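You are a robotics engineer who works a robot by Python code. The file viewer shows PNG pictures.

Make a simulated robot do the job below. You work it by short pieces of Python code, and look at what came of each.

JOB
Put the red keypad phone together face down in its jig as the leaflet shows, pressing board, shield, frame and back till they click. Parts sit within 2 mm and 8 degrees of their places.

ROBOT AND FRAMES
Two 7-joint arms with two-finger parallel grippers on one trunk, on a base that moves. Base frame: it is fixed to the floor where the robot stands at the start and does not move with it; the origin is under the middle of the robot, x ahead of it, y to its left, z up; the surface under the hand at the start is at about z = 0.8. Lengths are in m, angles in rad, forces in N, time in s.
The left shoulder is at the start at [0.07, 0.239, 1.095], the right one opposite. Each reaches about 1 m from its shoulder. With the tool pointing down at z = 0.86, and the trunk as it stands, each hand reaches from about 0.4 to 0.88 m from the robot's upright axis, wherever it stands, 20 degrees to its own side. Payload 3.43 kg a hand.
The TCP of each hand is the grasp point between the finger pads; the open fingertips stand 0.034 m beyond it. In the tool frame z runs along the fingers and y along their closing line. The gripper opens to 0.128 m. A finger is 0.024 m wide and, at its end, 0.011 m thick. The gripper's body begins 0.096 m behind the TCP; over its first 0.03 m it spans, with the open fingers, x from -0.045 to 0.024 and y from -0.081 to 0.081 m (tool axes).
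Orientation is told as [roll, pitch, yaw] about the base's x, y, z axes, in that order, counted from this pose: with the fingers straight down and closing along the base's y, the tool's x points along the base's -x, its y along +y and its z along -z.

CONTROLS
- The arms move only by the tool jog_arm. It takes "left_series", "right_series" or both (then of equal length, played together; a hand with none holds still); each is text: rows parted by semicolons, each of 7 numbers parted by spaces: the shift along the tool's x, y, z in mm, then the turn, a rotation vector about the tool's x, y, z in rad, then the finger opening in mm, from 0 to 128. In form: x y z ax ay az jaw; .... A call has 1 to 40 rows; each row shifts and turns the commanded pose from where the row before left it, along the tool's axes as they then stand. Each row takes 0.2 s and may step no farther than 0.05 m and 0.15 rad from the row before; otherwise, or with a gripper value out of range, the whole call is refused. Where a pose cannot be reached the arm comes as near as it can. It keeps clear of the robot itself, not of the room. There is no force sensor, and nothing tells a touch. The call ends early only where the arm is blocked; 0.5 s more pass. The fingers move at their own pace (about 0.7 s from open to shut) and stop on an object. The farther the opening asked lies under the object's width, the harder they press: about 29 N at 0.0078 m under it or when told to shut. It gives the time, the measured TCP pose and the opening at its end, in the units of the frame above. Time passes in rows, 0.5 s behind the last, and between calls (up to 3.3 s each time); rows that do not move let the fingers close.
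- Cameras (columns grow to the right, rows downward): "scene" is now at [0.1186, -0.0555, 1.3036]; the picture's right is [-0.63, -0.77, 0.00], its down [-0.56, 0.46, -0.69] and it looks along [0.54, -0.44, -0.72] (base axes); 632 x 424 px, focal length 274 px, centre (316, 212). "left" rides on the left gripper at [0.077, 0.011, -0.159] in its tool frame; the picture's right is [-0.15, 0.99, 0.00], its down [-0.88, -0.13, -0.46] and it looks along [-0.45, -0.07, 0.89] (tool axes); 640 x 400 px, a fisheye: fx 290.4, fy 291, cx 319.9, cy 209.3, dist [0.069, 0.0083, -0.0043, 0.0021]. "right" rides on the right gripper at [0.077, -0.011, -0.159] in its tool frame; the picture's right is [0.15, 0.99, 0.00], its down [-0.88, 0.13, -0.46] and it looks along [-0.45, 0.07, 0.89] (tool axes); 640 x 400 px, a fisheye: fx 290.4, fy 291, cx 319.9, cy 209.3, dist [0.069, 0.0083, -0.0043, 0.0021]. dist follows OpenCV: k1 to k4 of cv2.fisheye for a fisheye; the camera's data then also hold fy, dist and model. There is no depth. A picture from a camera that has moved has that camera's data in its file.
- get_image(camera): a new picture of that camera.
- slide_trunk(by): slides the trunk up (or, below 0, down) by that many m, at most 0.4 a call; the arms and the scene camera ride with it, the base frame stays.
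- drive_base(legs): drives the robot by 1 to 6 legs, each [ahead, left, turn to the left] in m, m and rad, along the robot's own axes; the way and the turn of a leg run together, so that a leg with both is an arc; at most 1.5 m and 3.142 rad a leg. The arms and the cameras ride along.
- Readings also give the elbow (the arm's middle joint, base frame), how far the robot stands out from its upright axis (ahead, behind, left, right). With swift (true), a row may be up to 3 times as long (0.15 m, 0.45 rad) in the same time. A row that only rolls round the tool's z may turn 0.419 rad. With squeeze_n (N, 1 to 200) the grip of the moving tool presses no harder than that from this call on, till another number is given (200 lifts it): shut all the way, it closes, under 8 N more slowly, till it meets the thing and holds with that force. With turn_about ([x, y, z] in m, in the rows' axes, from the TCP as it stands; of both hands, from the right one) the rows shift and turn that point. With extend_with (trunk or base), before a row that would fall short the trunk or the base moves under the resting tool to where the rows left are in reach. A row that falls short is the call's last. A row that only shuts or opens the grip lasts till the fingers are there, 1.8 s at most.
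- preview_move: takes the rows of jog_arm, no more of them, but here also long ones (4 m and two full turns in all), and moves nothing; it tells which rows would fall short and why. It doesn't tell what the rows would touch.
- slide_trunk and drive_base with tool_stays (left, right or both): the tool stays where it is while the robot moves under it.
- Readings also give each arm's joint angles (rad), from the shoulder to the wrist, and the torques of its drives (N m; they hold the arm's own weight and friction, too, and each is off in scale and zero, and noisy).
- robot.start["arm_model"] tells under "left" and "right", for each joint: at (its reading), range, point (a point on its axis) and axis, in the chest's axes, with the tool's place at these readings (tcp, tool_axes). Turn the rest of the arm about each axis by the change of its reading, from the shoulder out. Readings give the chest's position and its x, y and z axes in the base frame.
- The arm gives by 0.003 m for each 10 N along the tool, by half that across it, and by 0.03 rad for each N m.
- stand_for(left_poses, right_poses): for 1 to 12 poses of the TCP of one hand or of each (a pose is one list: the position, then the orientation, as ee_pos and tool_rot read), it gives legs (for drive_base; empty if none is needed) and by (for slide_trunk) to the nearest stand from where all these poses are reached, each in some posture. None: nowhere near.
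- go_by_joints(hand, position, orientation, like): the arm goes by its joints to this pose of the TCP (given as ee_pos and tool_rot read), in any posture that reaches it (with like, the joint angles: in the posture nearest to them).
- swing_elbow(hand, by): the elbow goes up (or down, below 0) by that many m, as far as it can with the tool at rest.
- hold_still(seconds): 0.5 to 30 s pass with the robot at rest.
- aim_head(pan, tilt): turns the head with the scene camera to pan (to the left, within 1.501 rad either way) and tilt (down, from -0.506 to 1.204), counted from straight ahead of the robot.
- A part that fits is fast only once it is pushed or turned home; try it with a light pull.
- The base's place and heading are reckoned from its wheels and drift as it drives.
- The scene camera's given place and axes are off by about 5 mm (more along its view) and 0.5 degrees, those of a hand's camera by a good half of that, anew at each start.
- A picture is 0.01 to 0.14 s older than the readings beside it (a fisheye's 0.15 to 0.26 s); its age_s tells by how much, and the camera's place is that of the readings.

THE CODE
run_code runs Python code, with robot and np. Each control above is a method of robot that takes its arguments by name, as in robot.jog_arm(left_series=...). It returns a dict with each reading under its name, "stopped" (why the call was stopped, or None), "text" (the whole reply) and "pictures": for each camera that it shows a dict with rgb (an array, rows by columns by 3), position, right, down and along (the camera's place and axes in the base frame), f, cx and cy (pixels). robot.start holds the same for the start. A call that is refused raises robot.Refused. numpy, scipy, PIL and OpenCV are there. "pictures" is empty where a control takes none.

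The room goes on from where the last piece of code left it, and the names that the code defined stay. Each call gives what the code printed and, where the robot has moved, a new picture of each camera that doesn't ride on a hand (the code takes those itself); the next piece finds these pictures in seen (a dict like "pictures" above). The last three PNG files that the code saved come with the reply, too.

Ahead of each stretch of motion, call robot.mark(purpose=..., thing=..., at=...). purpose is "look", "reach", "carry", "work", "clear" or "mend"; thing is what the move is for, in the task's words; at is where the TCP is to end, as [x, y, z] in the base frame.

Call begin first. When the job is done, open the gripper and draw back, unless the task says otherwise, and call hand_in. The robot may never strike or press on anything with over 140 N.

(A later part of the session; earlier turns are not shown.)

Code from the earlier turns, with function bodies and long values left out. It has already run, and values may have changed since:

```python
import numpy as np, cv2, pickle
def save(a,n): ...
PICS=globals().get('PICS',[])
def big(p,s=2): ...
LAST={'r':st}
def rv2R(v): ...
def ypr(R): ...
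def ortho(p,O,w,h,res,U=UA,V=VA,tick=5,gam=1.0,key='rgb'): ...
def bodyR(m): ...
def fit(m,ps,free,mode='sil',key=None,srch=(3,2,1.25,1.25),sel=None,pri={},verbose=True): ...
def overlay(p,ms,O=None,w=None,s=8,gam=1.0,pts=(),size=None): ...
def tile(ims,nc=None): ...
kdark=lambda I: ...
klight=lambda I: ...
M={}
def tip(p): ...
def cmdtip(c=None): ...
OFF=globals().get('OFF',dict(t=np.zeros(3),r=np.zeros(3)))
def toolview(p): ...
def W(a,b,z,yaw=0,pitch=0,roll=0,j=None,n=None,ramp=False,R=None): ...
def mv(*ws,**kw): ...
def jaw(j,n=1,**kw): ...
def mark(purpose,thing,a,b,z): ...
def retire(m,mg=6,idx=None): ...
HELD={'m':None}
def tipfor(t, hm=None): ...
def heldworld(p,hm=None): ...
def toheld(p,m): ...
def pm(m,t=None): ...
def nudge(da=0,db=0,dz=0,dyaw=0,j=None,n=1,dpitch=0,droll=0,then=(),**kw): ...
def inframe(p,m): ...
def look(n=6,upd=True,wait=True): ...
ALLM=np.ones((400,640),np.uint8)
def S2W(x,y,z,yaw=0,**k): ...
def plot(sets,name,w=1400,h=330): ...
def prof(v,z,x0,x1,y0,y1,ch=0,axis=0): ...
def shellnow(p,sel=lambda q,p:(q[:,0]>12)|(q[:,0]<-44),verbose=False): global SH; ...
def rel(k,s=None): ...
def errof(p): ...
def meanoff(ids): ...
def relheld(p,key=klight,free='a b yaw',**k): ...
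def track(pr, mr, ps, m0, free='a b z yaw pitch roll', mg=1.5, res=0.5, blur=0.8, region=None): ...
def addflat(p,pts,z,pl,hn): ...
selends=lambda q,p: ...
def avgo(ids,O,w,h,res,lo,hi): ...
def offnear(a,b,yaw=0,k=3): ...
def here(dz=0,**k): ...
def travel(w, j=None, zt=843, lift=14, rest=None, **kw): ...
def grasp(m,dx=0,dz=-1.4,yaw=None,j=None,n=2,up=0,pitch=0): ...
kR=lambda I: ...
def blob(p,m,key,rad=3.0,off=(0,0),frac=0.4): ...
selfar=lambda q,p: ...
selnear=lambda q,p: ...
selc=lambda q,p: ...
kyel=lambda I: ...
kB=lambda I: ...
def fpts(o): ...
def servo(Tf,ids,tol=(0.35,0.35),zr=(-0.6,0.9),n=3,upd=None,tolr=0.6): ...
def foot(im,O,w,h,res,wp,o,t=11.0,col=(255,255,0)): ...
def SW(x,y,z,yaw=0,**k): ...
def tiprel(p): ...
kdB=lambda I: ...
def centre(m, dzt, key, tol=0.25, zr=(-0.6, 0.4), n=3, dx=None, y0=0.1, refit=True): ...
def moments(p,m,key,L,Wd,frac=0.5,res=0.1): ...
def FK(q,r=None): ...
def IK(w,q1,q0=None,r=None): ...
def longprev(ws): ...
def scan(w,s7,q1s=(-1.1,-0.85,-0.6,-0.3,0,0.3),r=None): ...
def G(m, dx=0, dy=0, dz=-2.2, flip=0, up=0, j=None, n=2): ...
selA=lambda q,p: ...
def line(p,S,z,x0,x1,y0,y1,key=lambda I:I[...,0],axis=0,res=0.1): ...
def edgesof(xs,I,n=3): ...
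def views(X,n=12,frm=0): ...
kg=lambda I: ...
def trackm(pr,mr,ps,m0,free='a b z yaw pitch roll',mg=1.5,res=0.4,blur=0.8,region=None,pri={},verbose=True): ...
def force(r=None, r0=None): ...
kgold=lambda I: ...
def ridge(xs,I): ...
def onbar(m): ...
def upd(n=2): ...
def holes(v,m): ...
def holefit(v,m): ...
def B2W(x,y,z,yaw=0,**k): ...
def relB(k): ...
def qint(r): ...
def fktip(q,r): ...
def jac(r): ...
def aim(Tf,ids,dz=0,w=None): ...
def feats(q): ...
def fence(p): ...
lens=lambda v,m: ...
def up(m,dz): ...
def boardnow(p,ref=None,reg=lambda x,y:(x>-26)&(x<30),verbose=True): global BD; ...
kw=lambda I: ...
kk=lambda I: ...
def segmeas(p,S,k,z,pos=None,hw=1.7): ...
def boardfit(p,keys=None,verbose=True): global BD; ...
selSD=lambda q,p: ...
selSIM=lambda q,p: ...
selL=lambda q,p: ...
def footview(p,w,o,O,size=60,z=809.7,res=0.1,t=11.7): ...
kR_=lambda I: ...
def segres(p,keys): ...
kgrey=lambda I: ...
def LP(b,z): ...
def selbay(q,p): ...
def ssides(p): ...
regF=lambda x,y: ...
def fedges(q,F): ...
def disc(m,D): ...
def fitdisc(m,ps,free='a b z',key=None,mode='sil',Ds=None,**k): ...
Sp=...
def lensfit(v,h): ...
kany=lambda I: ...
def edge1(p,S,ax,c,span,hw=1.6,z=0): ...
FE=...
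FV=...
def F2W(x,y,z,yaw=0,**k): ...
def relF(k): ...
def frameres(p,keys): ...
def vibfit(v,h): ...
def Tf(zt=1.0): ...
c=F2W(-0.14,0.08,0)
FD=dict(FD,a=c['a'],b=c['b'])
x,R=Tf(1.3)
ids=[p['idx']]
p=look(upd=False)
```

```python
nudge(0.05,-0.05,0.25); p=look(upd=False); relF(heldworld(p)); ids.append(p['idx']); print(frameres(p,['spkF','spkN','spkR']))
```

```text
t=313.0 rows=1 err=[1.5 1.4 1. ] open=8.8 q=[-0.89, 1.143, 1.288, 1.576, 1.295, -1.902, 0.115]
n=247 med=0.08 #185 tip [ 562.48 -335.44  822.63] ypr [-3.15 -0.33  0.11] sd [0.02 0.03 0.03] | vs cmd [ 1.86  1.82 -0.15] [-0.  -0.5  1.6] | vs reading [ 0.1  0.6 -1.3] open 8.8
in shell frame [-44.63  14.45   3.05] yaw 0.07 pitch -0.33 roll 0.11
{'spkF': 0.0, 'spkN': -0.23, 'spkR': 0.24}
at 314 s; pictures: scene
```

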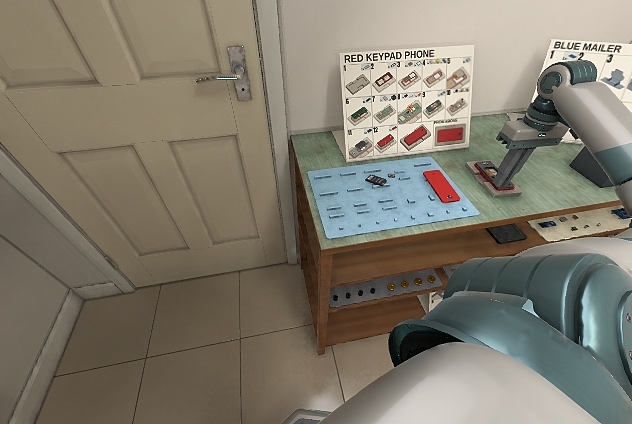

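```python
nudge(0.15,-0.05,0.1); p=look(upd=False); relF(heldworld(p)); ids.append(p['idx']); print(frameres(p,['spkF','spkN','spkR']))
```

```text
t=313.8 rows=1 err=[1.3 1.4 0.9] open=8.8 q=[-0.89, 1.143, 1.288, 1.576, 1.295, -1.902, 0.115]
n=251 med=0.08 #186 tip [ 562.47 -335.44  822.65] ypr [-3.15 -0.33  0.11] sd [0.02 0.03 0.03] | vs cmd [ 1.7   1.87 -0.23] [ 0.  -0.4  1.6] | vs reading [ 0.1  0.6 -1.2] open 8.8
in shell frame [-44.64  14.45   3.07] yaw 0.07 pitch -0.33 roll 0.11
{'spkF': 0.0, 'spkN': -0.23, 'spkR': 0.24}
at 314 s; pictures: scene
```

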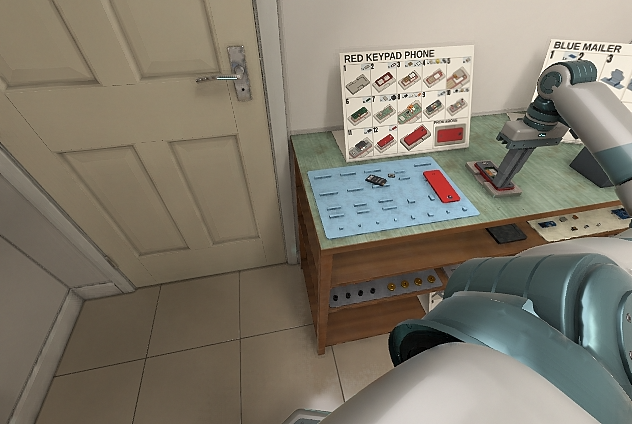

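```python
nudge(-0.05,0.0,0.45); p=look(upd=False); relF(heldworld(p)); ids.append(p['idx']); print(frameres(p,['spkF','spkN','spkR']))
```

```text
t=314.9 rows=1 err=[2.2 1.2 1.4] open=8.8 q=[-0.89, 1.145, 1.29, 1.573, 1.293, -1.904, 0.112]
n=256 med=0.08 #187 tip [ 562.43 -336.63  823.2 ] ypr [-3.16 -0.31  0.12] sd [0.02 0.03 0.03] | vs cmd [ 1.71  0.68 -0.13] [ 0.2 -0.1  1.4] | vs reading [-0.2 -0.3 -1.8] open 8.8
in shell frame [-44.62  13.26   3.62] yaw 0.06 pitch -0.31 roll 0.12
{'spkF': 0.07, 'spkN': -0.15, 'spkR': 0.15}
at 315 s; pictures: scene
```

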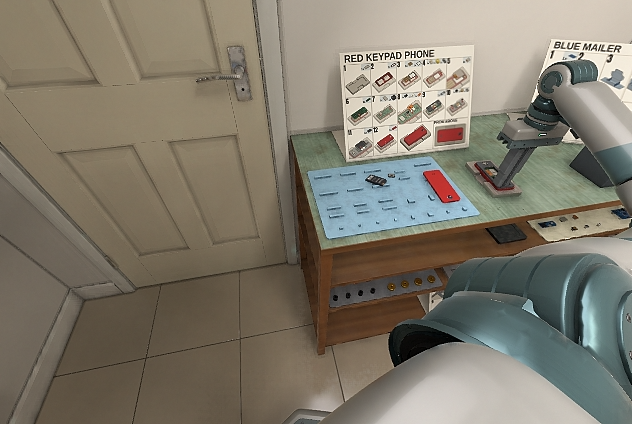

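```python
nudge(0.65,0.55,0.1); p=look(upd=False); relF(heldworld(p)); ids.append(p['idx']); print(frameres(p,['spkF','spkN','spkR']))
```

```text
t=316.0 rows=1 err=[1.9 1.2 1.2] open=8.8 q=[-0.89, 1.145, 1.288, 1.573, 1.293, -1.904, 0.113]
n=264 med=0.08 #188 tip [ 562.86 -335.76  822.78] ypr [-3.15 -0.33  0.11] sd [0.02 0.03 0.03] | vs cmd [ 1.5   1.   -0.65] [ 0.1 -0.4  1.5] | vs reading [ 0.6  0.1 -1. ] open 8.8
in shell frame [-44.23  14.15   3.2 ] yaw 0.07 pitch -0.33 roll 0.11
{'spkF': 0.14, 'spkN': -0.07, 'spkR': 0.28}
at 316 s; pictures: scene
```

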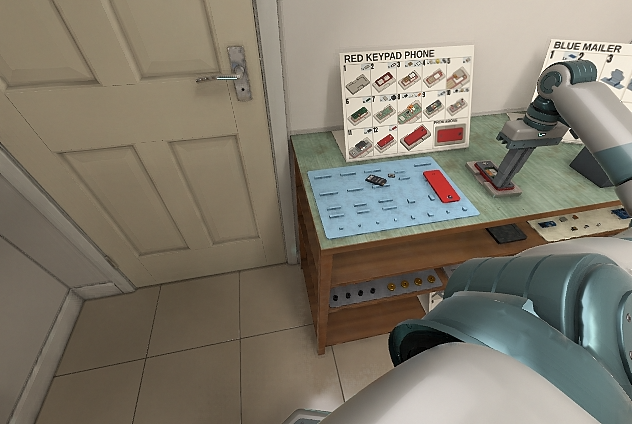

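```python
mark('clear','vibrator',562.9,-335.8,823)
jaw(16); hm=HELD['m']; HELD['m']=None
p=look(upd=False)
for z in (-0.3,1.0,2.7):
    l=vibfit(dict(p,mask=ALLM),F2W(-43.8,14,z)); relF(l)
save(tile([ortho(inframe(q,FD),np.array([-44,14,0.0]),24,24,0.04,tick=2,gam=0.75) for q in (p,PICS[167])]),'a.png')
```

```text
t=317.0 open=15.8 stopped=None
n=255 med=0.07 #189 tip [ 563.1  -335.91  823.39] ypr [-3.16 -0.24  0.13] sd [0.02 0.03 0.03] | vs cmd [ 1.73  0.84 -0.04] [0.5 1.1 1.4] | vs reading [-1.   0.5 -1.5] open 15.8
centre [ 564.03 -335.84  821.98]
in shell frame [-43.05  14.05  -0.3 ] yaw 0.0 pitch 0 roll 0
centre [ 563.49 -335.87  823.28]
in shell frame [-43.59  13.98   1.  ] yaw 0.0 pitch 0 roll 0
centre [ 562.77 -335.91  824.98]
in shell frame [-44.3  13.9   2.7] yaw 0.0 pitch 0 roll 0
at 318 s; pictures: scene, a.png
```

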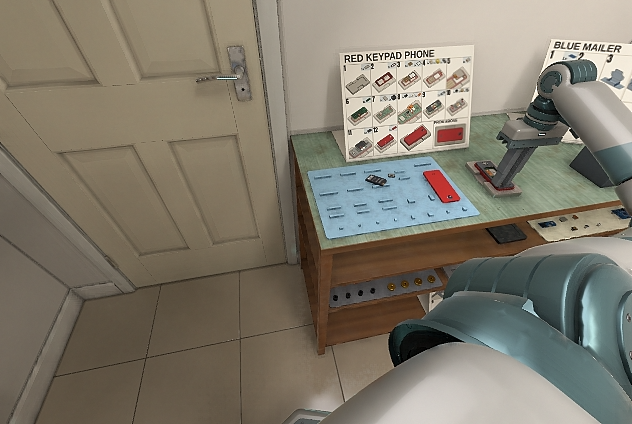

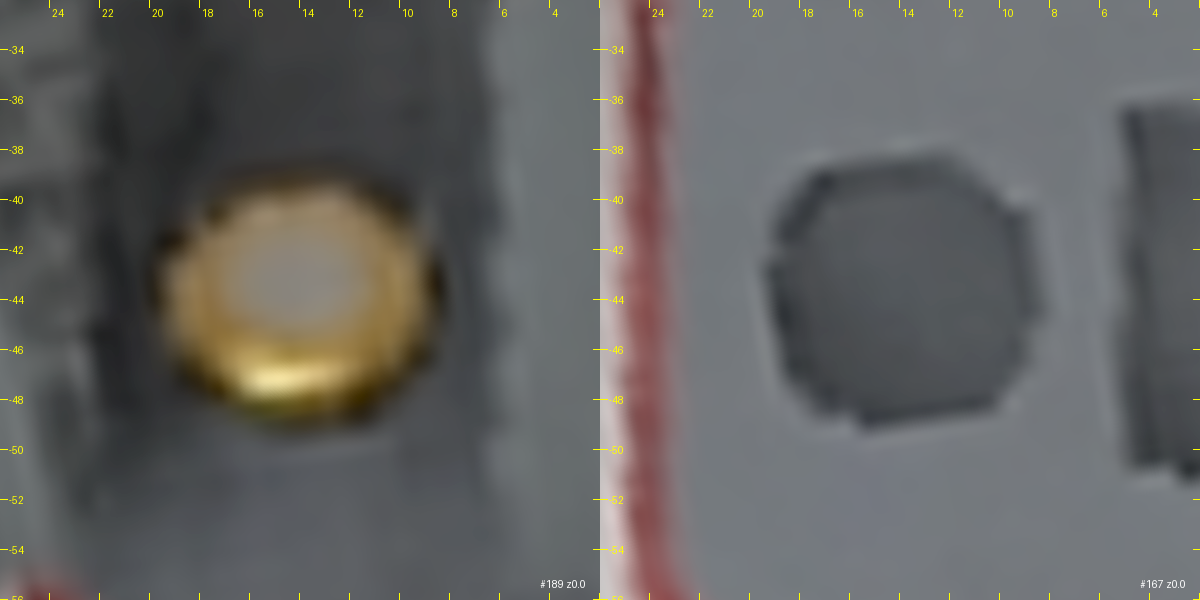

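```python
c=F2W(-43.8,14,0); mark('mend','vibrator',c['a'],c['b'],FD['z']+0.3); r0=LAST['r']
OFF['t']=np.array([1.6,0.9,-0.2]); R=rv2R(OFF['r'])@cmdtip()[1]
def FW(x,y,z,**k): c=F2W(x,y,z); return W(c['a'],c['b'],c['z'],R=R,**k)
mv(FW(-45,14,4.8,n=1)); jaw(2.5,squeeze_n=200)
mv(FW(-45,14,2.4,n=1),FW(-43.8,14,1.5,n=1),FW(-43.0,14,0.3,n=1),FW(-43.0,14,-0.8,n=1))
p=look(upd=False); p['contact']=True; t=tip(p)[0]; print(((t-[FD['a'],FD['b'],FD['z']])@bodyR(FD)).round(2),force(None,r0))
```

```text
t=318.2 rows=1 err=[0.8 1.6 2.3] open=15.8 q=[-0.89, 1.145, 1.299, 1.576, 1.295, -1.916, 0.115]
t=318.7 open=3.7 stopped=None
t=320.1 rows=4 err=[0.3 1.5 3. ] open=3.7 q=[-0.909, 1.15, 1.292, 1.571, 1.306, -1.892, 0.119]
n=253 med=0.07 #190 tip [ 563.57 -335.16  822.53] ypr [-3.14 -0.15  0.06] sd [0.02 0.03 0.03] | vs cmd [1.09 1.62 0.84] [-0.7  2.7  1.7] | vs reading [-0.1  0.5 -2.1] open 3.7
[-43.55  14.69   0.24] [-0.5 -1.9  4.2]
at 321 s; pictures: scene
```

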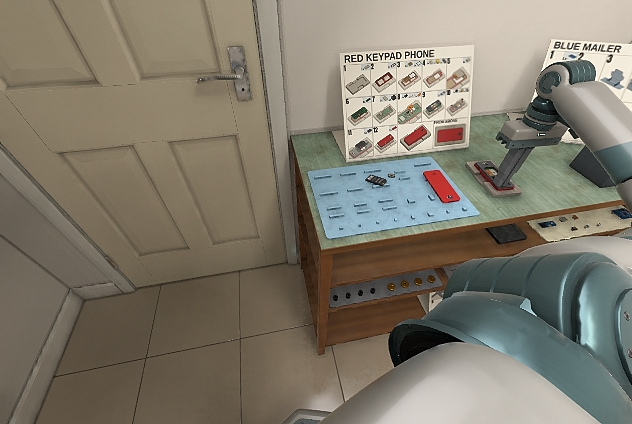

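```python
Sp=dict(Sp,z=806.2,h=3.3,L=20,W=14,yaw=75.45); M['spk']=Sp
save(tile([footview(PICS[155],G(Sp,0,0,-2,-90),23.5,(673,-73),70),footview(PICS[155],G(Sp,3.5,0,-2,0),18,(673,-73),70)]),'a.png')
```

```text
at 321 s; pictures: a.png
```

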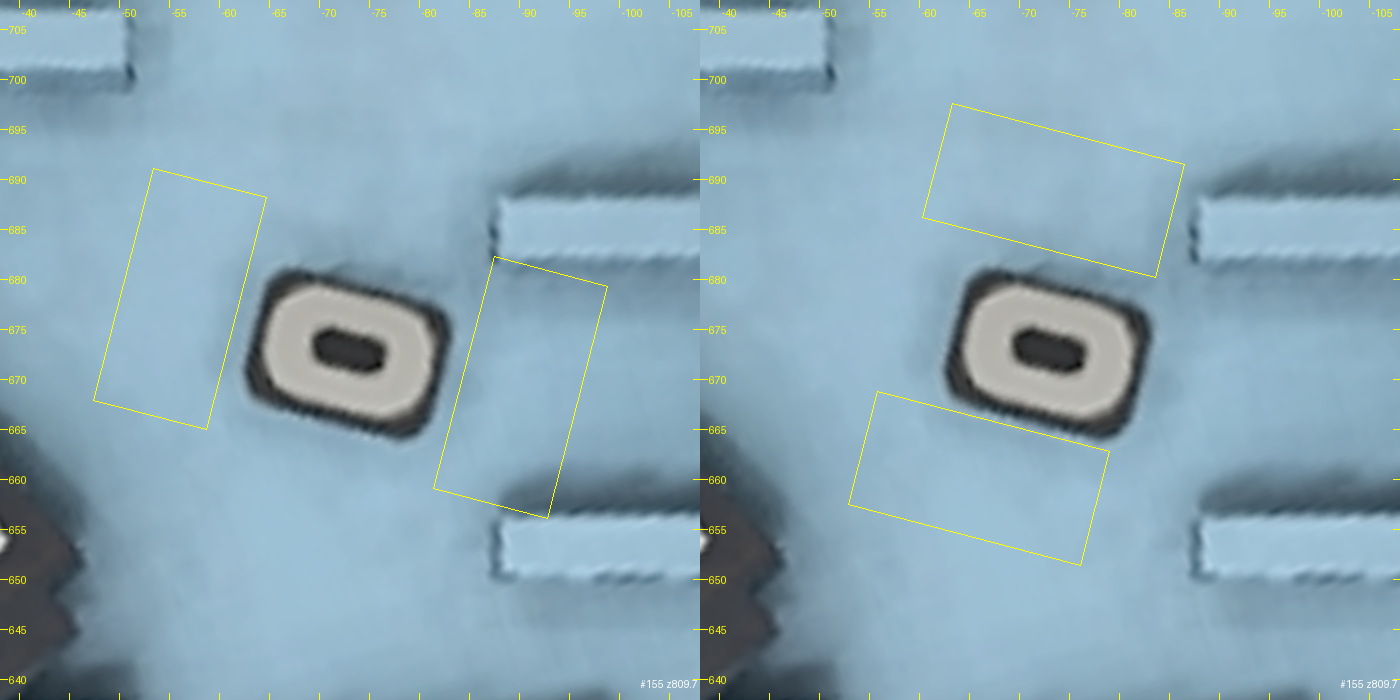

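```python
g=G(Sp,4.5,0,-2.2,-180); mark('reach','speaker',*g['t'])
w=G(Sp,4.5,0,-2.2,-180,up=13)
h0=here(); OFF['t']=np.array([0.8,1.4,0.6]); OFF['r']=np.array([-0.001,0.002,0.001])
r=travel(w,j=21,zt=841,lift=13)
p=look(upd=False)
h=toheld(p,Sp); pm(h); fit(h,[toolview(p)],'a b yaw',key=kdark)
save(tile([big(p,1),overlay(p,[Sp],w=34,size=600)]),'a.png')
save(tile([ortho(inframe(p,FD),np.array([0,0,0.0]),62,132,0.14,tick=5,gam=0.75)]),'b.png')
```

```text
t=324.6 rows=17 err=[0.7 1.5 2.2] open=20.3 q=[-0.841, 1.655, 0.773, 1.733, 1.613, -1.492, 2.536]
n=138 med=0.19 #191 tip [674.89 -68.68 816.56] ypr [-104.53   -0.13   -0.1 ] sd [0.03 0.02 0.03] | vs cmd [0.89 1.4  0.16] [-2.8  4.2  1.4] | vs reading [ 0.3 -0.3 -1.7] open 20.3
a=4.50 b=-0.07 z=-10.37 yaw=179.98 pitch=-0.13 roll=-0.10 
a=4.45(0.09) b=-0.17(0.06) yaw=179.58(0.94) | n [32] med 0.15px
at 325 s; pictures: scene, a.png, b.png
```

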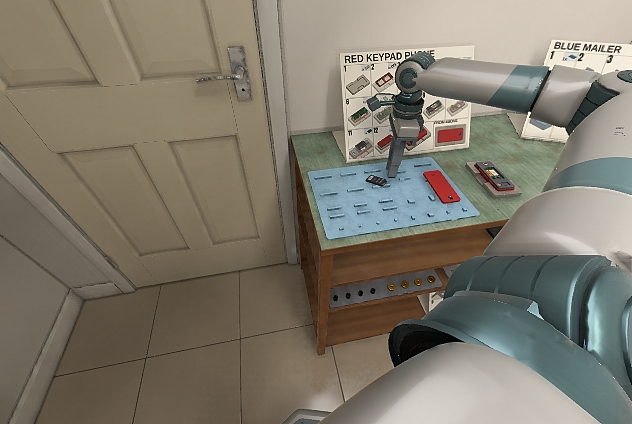

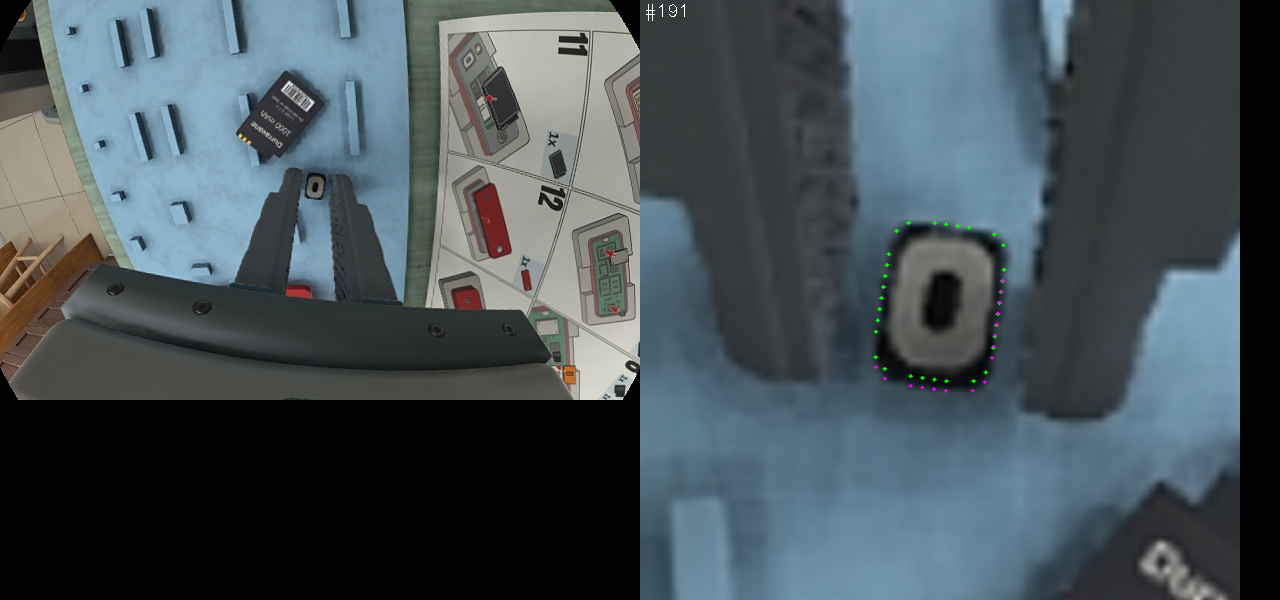

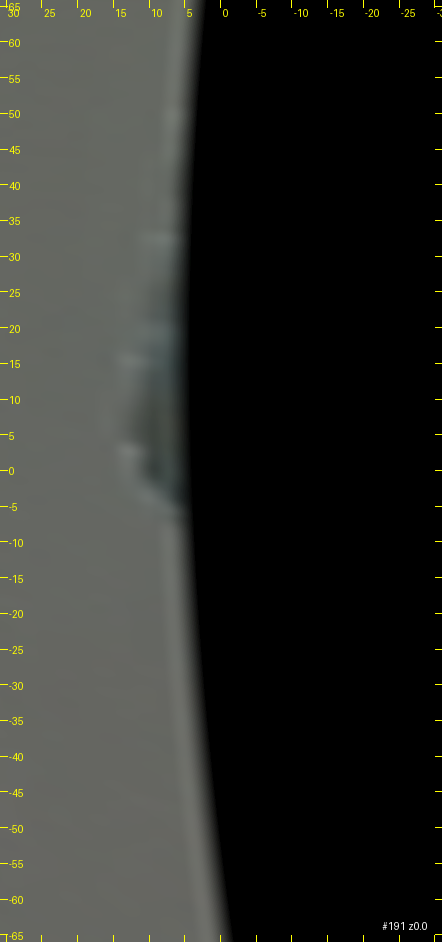

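```python
OFF['t'],OFF['r']=errof(p); OFF['t']=OFF['t']+[0,-0.1,0.1]; R=rv2R(OFF['r'])@cmdtip()[1]
t=G(Sp,4.5,0.15,-2.25)['t']
mv(W(*(t+[0,0,4.5]),R=R,n=1,j=17.3),W(*t,R=R,n=1,j=17.3)); p=look(upd=False)
def spkfit(v,h):
    m=fit(dict(h,z=h['z']-0.2,L=17.14,W=11.69,r=5.05,h=0),[v],'a b',key=klight,mode='top',srch=(1.5,1.25)); return dict(h,a=m['a'],b=m['b'])
h=toheld(p,Sp); pm(h); h=spkfit(toolview(p),h)
```

```text
t=325.9 rows=2 err=[0.2 1.3 2.5] open=17.6 q=[-0.859, 1.656, 0.756, 1.733, 1.609, -1.461, 2.536]
n=123 med=0.20 #192 tip [674.15 -68.92 804.29] ypr [-104.49   -0.12   -0.18] sd [0.03 0.02 0.03] | vs cmd [0.38 1.02 0.6 ] [-2.2  5.6  2. ] | vs reading [ 0.2  0.7 -1.9] open 17.6
a=4.11 b=0.56 z=1.90 yaw=179.94 pitch=-0.12 roll=-0.18 
a=4.02(0.07) b=0.46(0.05) | n [32] med 0.09px
at 326 s; pictures: scene
```

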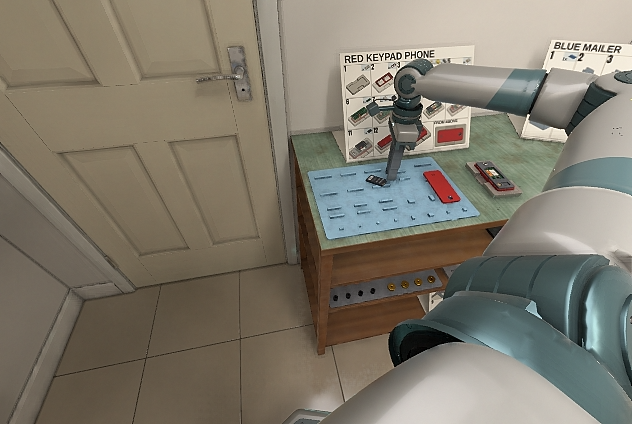

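```python
nudge(0.38,-0.1,-0.62); p=look(upd=False); h=toheld(p,Sp); pm(h); h=spkfit(toolview(p),h)
```

```text
t=326.6 rows=1 err=[-0.3  1.5  2.9] open=17.6 q=[-0.859, 1.656, 0.756, 1.733, 1.609, -1.459, 2.536]
n=119 med=0.19 #193 tip [674.4  -69.02 803.79] ypr [-104.5    -0.11   -0.18] sd [0.03 0.02 0.03] | vs cmd [0.25 1.02 0.72] [-2.2  5.5  1.8] | vs reading [ 0.2  0.1 -1.8] open 17.6
a=4.07 b=0.29 z=2.40 yaw=179.95 pitch=-0.12 roll=-0.18 
a=3.95(0.07) b=0.22(0.06) | n [32] med 0.13px
at 327 s; pictures: scene
```

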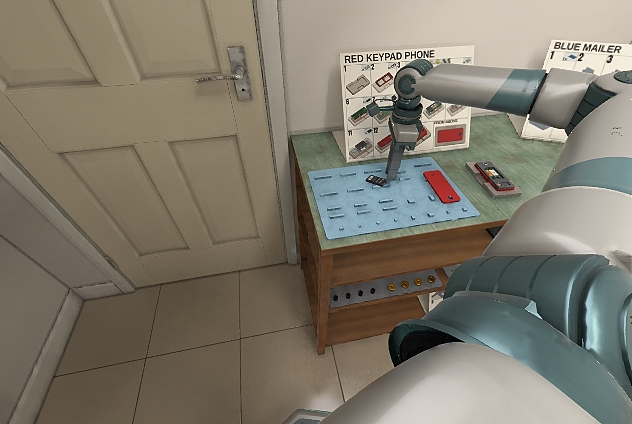

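```python
import glob
import re
src={f:open(f).read() for f in sorted(glob.glob('lib*.py'))}
def show(name):
    out=None
    for f in sorted(src,key=lambda s:int(re.sub(r'\D','',s) or 1)):
        for m_ in re.finditer(r'^def '+name+r'\(.*?(?=^\S|\Z)',src[f],re.S|re.M):
            out=(f,m_.group(0))
    print('#',out[0] if out else None); print(out[1] if out else name+' not found')
for n_ in 'look jaw nudge travel W mv prev mark tipfor toheld heldworld toolview retire errof cmdtip here force rel tiprel fit trackm edge1 ortho inframe overlay big tile save'.split(): show(n_)
```

```text
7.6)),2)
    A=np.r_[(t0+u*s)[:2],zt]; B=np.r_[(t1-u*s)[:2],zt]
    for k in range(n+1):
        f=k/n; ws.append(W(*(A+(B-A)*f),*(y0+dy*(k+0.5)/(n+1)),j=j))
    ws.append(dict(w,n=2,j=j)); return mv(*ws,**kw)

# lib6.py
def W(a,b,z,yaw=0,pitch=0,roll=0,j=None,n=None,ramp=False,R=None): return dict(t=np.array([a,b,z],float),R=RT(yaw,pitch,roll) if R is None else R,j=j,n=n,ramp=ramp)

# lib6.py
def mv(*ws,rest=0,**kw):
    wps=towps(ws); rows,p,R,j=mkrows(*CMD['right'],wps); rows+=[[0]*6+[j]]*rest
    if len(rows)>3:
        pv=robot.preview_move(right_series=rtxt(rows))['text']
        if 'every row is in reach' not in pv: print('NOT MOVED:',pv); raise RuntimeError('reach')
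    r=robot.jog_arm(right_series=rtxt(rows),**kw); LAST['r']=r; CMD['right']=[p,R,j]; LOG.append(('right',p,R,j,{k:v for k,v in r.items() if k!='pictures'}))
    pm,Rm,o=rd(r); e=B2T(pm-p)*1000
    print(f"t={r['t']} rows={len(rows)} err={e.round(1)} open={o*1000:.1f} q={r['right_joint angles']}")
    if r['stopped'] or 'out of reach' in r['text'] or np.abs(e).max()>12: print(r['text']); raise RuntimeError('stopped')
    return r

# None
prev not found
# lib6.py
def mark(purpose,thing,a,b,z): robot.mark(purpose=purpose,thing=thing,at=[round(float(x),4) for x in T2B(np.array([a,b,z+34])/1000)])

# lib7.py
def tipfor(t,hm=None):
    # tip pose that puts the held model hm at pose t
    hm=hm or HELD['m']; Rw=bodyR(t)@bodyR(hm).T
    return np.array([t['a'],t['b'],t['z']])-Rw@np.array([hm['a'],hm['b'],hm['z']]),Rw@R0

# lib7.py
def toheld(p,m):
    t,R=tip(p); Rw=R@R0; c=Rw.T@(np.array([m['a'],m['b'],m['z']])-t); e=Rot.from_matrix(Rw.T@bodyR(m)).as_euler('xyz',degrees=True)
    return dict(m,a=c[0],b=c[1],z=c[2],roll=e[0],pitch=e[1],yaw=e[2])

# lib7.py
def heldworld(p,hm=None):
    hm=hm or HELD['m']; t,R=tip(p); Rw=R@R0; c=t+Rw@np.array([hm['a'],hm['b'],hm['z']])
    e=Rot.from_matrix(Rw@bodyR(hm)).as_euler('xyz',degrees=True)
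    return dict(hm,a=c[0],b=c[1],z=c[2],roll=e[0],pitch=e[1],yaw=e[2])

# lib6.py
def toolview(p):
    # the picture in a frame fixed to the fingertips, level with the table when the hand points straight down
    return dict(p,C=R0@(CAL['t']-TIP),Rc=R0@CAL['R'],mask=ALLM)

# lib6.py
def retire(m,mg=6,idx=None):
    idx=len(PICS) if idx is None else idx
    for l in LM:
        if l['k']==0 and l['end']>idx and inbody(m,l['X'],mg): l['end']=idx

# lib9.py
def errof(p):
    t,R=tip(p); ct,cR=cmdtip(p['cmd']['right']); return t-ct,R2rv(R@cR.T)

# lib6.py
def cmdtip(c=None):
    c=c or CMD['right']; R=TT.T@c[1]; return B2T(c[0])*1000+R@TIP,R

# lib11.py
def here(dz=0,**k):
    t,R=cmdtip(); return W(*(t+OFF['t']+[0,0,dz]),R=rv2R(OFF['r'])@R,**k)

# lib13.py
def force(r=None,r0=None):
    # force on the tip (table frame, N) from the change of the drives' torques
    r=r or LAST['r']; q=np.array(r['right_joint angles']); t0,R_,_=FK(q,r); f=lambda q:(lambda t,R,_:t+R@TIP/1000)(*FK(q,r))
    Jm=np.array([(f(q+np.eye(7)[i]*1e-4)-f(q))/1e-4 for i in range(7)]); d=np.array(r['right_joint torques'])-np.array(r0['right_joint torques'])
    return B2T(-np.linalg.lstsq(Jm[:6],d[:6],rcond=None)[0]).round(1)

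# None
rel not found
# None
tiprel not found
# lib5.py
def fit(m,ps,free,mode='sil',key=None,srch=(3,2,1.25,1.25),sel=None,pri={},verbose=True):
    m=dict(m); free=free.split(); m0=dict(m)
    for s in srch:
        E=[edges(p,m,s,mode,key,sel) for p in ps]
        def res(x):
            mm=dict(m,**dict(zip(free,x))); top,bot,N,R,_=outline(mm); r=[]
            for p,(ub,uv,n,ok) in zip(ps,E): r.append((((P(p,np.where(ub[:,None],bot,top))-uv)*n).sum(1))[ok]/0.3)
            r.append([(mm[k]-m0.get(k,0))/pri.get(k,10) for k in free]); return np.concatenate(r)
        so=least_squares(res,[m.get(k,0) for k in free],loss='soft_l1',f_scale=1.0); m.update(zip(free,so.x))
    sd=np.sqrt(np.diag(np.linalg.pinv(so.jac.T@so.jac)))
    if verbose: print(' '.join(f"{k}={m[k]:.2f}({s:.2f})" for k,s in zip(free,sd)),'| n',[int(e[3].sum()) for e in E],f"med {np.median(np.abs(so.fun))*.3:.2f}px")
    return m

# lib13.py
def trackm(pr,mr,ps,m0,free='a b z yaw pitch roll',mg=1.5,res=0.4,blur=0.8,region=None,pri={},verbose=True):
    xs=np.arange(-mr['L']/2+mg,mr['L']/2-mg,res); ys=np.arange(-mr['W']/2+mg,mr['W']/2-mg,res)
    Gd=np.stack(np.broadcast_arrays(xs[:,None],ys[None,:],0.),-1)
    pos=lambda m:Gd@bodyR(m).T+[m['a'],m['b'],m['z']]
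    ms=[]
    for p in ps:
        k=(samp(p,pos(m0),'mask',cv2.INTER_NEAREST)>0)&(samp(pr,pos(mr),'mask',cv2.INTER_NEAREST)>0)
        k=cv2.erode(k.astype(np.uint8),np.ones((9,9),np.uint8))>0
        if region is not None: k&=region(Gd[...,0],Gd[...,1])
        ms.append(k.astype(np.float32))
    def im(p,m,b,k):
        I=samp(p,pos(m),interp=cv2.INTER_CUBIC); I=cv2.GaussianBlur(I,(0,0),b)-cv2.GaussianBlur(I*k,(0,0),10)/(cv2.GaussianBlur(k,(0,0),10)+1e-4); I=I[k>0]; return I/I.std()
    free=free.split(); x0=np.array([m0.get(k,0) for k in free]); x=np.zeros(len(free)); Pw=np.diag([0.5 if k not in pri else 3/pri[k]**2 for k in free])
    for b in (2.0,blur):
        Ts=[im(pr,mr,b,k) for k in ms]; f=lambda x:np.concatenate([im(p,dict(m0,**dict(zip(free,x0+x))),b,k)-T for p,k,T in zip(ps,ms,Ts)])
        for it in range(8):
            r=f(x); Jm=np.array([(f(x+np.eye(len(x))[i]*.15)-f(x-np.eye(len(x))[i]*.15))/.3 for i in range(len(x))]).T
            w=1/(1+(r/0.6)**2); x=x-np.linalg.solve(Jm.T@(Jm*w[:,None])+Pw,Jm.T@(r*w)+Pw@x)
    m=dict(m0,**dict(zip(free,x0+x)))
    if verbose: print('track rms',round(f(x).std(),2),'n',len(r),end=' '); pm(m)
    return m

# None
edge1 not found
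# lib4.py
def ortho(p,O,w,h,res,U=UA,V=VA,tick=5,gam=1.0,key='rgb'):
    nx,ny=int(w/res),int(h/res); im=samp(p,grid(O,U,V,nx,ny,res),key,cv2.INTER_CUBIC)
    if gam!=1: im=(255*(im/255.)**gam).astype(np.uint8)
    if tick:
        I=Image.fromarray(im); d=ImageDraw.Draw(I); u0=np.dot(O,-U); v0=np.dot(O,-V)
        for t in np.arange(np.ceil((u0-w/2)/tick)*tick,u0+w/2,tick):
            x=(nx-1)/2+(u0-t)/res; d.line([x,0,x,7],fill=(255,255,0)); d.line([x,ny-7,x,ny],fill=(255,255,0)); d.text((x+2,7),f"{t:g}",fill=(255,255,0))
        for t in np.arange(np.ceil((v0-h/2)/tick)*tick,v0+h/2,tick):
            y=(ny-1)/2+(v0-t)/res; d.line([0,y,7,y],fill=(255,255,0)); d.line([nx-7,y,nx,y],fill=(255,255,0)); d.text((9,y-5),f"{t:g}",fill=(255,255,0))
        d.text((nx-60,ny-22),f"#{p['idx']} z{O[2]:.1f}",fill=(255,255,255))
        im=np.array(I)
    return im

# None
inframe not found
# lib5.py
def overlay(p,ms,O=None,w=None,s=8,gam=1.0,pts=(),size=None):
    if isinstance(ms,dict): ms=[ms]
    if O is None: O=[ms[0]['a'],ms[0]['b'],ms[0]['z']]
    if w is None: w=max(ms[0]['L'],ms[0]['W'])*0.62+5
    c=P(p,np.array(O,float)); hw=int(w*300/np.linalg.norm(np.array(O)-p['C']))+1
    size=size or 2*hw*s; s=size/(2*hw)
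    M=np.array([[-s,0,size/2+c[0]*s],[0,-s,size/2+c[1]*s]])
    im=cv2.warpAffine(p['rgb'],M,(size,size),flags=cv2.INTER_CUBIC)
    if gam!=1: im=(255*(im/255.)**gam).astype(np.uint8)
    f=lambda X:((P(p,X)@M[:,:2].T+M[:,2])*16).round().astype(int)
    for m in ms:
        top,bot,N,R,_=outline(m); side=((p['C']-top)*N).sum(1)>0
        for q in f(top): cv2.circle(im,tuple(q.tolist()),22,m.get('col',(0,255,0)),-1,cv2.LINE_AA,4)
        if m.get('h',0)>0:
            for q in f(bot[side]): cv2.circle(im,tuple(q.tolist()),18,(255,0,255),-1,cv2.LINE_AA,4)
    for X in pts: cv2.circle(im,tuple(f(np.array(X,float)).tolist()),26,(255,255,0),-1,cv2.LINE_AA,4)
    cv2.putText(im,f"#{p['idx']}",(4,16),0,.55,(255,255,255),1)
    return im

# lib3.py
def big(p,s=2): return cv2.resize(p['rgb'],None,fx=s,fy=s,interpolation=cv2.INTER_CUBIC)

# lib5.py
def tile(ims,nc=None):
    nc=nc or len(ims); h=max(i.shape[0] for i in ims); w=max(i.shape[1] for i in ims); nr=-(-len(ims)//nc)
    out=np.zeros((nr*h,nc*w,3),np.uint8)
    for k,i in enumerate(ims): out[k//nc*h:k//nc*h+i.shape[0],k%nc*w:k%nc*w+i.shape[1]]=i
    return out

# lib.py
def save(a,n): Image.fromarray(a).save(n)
at 327 s; pictures: none, as the robot has not moved
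```

```python
for n_ in 'look jaw nudge travel towps mkrows edges outline'.split(): show(n_)
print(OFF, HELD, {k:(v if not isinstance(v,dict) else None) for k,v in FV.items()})
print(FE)
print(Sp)
```

```text
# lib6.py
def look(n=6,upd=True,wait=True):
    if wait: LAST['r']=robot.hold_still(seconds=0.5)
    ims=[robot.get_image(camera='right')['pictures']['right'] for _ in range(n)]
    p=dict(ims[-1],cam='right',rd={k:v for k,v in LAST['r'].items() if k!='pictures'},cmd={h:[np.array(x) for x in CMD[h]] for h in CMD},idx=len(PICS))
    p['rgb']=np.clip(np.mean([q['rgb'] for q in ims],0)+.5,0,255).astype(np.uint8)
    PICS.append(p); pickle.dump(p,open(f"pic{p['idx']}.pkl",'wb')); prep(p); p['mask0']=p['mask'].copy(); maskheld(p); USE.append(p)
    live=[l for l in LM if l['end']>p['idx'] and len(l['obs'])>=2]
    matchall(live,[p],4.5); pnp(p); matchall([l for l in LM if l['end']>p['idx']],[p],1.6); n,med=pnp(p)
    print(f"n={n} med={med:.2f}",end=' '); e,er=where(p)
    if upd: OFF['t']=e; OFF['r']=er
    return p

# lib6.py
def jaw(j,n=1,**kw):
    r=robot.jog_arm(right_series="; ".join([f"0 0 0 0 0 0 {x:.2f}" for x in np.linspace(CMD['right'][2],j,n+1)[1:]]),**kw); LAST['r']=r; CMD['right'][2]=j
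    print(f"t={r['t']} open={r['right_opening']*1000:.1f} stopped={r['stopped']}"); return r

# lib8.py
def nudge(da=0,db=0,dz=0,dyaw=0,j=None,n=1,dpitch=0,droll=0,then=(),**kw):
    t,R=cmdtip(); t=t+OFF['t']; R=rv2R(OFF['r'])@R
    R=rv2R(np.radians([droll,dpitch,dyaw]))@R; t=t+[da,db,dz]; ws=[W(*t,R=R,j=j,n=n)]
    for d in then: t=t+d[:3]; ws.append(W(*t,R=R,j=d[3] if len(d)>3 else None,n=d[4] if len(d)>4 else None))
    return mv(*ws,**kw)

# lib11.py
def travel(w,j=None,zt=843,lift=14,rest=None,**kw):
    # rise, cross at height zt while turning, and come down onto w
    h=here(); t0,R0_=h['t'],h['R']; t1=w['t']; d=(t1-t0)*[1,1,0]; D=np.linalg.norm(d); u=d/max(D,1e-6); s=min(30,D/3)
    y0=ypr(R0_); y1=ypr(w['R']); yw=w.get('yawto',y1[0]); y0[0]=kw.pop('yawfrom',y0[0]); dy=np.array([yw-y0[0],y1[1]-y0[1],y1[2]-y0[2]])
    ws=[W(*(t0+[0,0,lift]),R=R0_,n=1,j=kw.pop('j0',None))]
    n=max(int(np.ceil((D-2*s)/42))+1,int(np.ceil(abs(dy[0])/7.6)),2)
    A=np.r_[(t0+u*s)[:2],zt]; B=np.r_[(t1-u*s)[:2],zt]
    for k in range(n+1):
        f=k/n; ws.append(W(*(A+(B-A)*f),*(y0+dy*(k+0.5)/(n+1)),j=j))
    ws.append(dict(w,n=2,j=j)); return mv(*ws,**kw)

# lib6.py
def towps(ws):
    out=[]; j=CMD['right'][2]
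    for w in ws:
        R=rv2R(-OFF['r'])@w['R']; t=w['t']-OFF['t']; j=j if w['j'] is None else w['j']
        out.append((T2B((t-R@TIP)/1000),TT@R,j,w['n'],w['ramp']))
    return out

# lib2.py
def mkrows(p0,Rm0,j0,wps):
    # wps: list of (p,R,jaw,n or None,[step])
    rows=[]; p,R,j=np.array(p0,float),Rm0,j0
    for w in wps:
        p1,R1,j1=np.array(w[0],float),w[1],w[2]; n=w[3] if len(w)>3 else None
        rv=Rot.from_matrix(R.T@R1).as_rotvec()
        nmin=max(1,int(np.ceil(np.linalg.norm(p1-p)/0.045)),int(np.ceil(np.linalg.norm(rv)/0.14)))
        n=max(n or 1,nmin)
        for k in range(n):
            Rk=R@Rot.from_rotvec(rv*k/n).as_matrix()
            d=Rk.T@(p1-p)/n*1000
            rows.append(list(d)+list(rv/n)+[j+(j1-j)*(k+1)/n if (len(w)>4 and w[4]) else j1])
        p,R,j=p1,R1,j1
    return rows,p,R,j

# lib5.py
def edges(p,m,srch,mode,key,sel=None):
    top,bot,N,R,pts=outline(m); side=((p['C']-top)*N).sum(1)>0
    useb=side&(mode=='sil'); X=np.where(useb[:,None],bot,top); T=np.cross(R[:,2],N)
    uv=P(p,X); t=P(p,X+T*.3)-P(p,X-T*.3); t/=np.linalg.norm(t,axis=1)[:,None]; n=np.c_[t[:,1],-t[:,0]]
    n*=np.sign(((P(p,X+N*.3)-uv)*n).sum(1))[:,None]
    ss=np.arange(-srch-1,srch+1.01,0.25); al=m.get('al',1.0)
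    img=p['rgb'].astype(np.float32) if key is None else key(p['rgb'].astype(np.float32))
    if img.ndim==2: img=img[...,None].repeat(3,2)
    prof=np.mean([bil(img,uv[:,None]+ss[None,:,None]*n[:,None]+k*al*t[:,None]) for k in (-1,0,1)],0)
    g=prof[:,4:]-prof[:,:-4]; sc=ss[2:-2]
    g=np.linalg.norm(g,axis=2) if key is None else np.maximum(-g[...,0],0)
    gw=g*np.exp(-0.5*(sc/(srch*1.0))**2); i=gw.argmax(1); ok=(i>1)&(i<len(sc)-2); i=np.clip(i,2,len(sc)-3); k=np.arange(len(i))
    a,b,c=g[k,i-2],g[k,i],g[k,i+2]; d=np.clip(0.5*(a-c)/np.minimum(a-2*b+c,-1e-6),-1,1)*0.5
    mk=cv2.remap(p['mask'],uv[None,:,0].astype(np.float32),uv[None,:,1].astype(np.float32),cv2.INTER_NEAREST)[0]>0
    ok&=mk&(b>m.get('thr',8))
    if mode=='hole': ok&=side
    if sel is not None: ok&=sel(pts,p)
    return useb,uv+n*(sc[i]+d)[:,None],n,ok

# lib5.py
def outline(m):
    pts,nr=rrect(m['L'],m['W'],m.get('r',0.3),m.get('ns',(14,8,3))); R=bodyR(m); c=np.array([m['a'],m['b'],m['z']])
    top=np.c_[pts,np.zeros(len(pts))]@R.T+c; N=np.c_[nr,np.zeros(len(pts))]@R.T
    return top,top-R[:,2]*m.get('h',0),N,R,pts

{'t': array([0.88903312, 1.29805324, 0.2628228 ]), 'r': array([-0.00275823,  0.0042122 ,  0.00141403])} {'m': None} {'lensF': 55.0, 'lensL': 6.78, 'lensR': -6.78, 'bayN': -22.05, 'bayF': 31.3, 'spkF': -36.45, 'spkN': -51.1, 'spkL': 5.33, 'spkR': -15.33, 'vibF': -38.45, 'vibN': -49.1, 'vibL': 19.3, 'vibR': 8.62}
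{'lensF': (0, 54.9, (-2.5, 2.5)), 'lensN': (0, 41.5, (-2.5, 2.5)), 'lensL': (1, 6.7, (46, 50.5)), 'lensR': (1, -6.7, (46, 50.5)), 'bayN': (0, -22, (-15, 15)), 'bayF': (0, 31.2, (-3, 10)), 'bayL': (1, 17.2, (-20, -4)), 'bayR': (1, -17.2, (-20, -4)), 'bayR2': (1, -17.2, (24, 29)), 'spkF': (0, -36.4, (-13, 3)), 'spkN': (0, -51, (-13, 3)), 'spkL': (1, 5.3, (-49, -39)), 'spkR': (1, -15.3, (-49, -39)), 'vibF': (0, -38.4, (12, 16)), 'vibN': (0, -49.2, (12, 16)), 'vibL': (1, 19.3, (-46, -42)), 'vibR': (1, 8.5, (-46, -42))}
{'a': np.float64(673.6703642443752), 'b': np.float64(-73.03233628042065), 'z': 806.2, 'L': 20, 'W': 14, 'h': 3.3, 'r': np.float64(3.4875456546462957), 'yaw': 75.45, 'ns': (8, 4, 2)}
at 327 s; pictures: none, as the robot has not moved
```

```python
jaw(0,squeeze_n=5)
p=look(upd=False)
h0=toheld(p,Sp); h=spkfit(toolview(p),h0); pm(h0); pm(h)
save(tile([big(p),],1),'a.png'); save(overlay(toolview(p),h,w=22,size=700),'b.png')
```

```text
t=328.6 open=13.5 stopped=None
n=126 med=0.20 #194 tip [674.7  -69.27 803.8 ] ypr [-104.49   -0.08   -0.1 ] sd [0.03 0.02 0.03] | vs cmd [0.56 0.77 0.73] [-1.9  4.   2. ] | vs reading [ 0.4  0.1 -2. ] open 13.6
a=4.34(0.08) b=0.28(0.06) | n [32] med 0.15px
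a=3.91 b=-0.06 z=2.40 yaw=179.95 pitch=-0.08 roll=-0.10 
a=4.34 b=0.28 z=2.40 yaw=179.95 pitch=-0.08 roll=-0.10
at 329 s; pictures: scene, a.png, b.png
```

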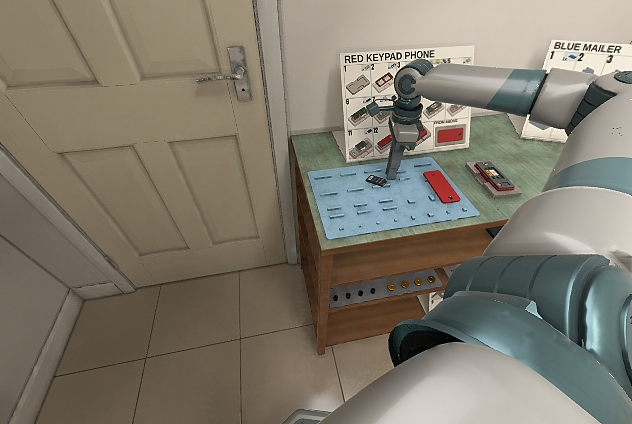

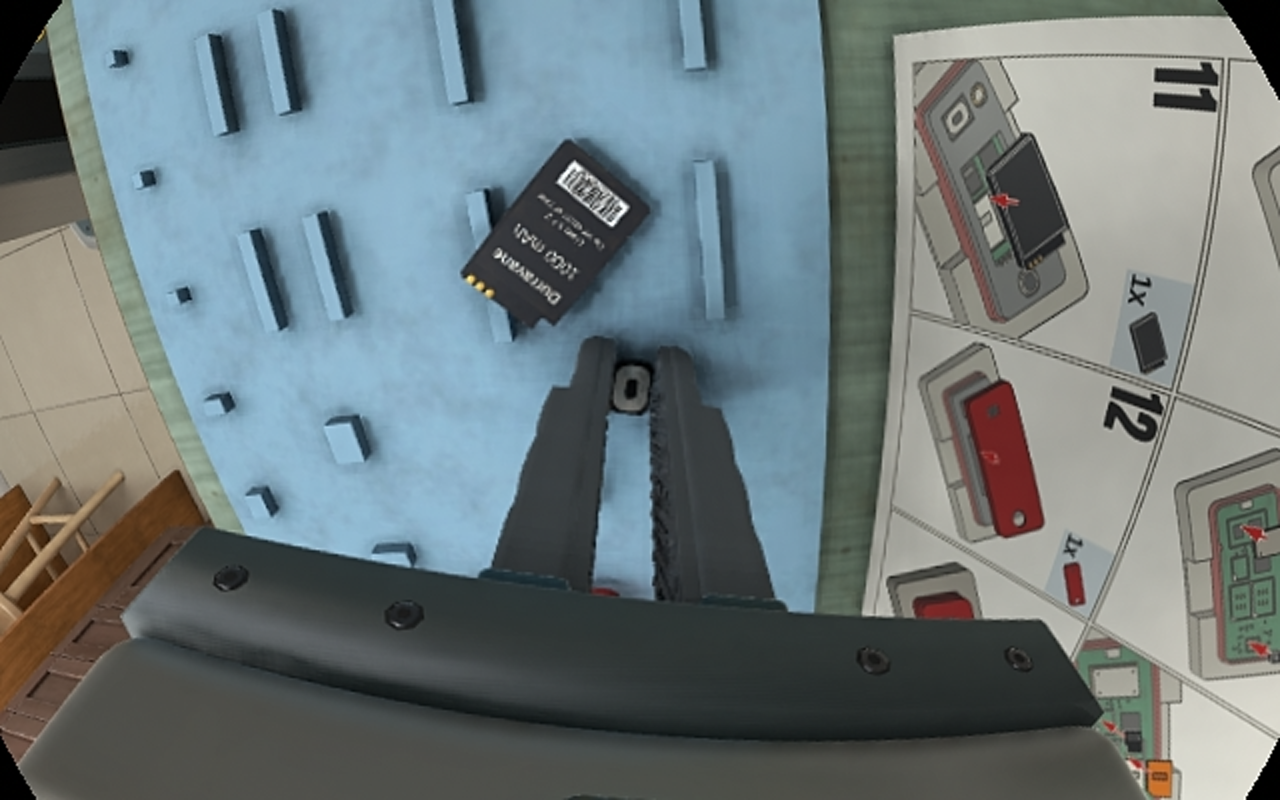

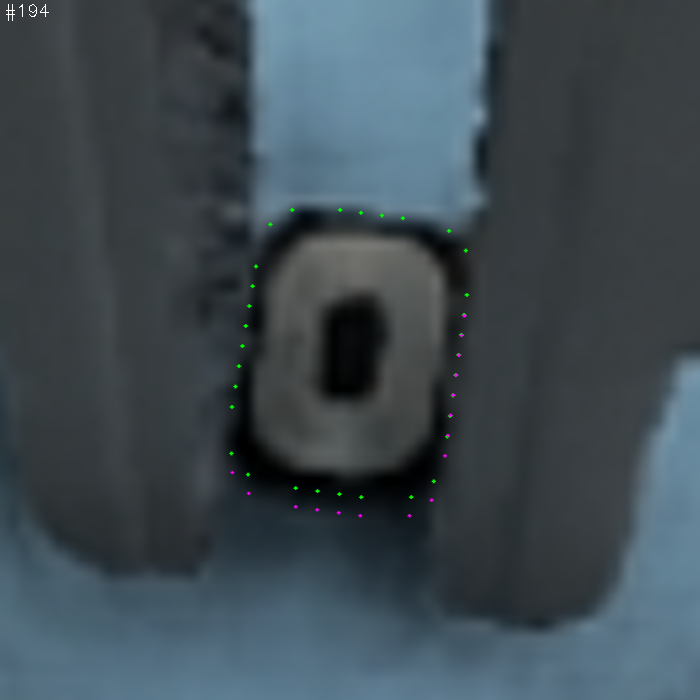

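```python
HELD['m']=h; retire(Sp)
T=F2W(-43.8,-5.0,2.4+4.5,yaw=90); t,R=tipfor(T); print(t,ypr(R))
w=W(*t,R=R); w['yawto']=ypr(R)[0]
mark('carry','speaker',t[0],t[1],t[2]-3)
OFF['t']=np.array([0.5,1.3,1.1])
travel(w,zt=845)
p=look(upd=False)
h=spkfit(toolview(p),HELD['m']); 
print(relF(heldworld(p,h)))
save(big(p),'a.png')
```

```text
[ 562.16346121 -350.46226427  826.77964278] [-93.16381742  -0.08082157  -0.0995303 ]
t=332.0 rows=11 err=[-1.5  0.4  2.4] open=13.6 q=[-0.831, 1.143, 1.285, 1.527, 1.25, -1.943, 1.625]
n=45 med=0.05 #195 tip [ 561.34 -351.48  825.26] ypr [-93.1    0.13  -0.  ] sd [0.05 0.04 0.12] | vs cmd [-0.32  0.28 -0.42] [0.8 2.4 2.6] | vs reading [ 0.7  0.2 -1.7] open 13.6
a=4.39(0.08) b=0.27(0.05) | n [32] med 0.12px
in shell frame [-44.58  -6.12   5.36] yaw 90.07 pitch -0.21 roll -0.09
[-44.5780894   -6.11751181   5.36226312]
at 332 s; pictures: scene, a.png
```

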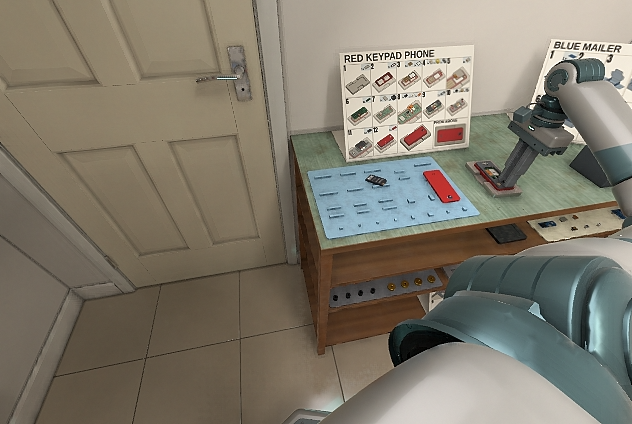

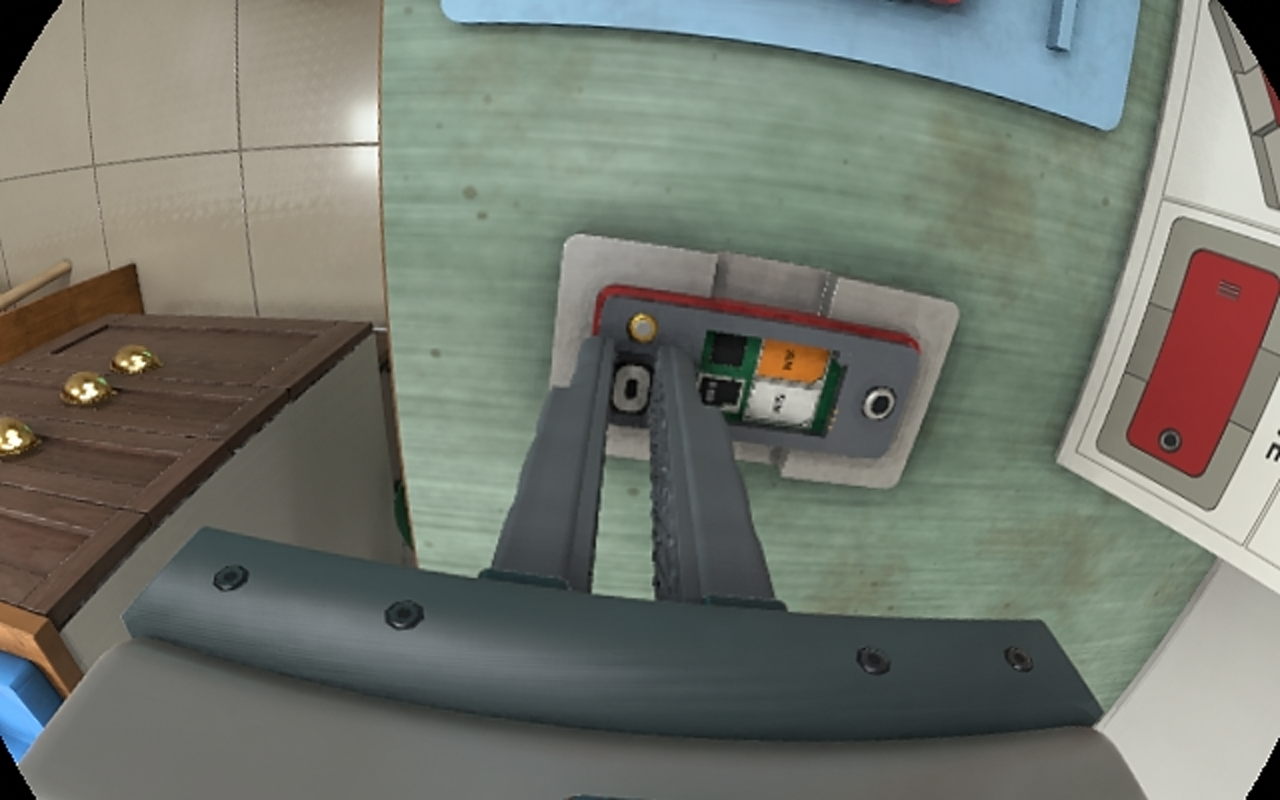

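```python
HELD['m']=h
print(frameres(p,['bayN','bayF','spkL','vibF','vibN','vibL','lensF','lensL','lensR']))
for k in ['bayL','bayR','bayR2']:
    print(k, edge1(p,FD,FE[k][0],FE[k][1],FE[k][2],hw=1.2))
q=inframe(p,FD)
save(ortho(q,np.array([0,0,0.]),70,135,0.12,tick=5,gam=0.8),'a.png')
save(ortho(q,np.array([-43,3,0.]),50,40,0.05,tick=2,gam=0.7),'b.png')
S=shellnow(p,sel=selA)
```

```text
{'bayN': -0.32, 'bayF': 0.16, 'spkL': -0.06, 'vibF': -0.86, 'vibN': -0.2, 'vibL': -0.41, 'lensF': -0.79, 'lensL': -0.81, 'lensR': 0.62}
bayL (17.07, 95)
bayR (-17.47, 11)
bayR2 (-17.25, 85)
at 332 s; pictures: a.png, b.png
```

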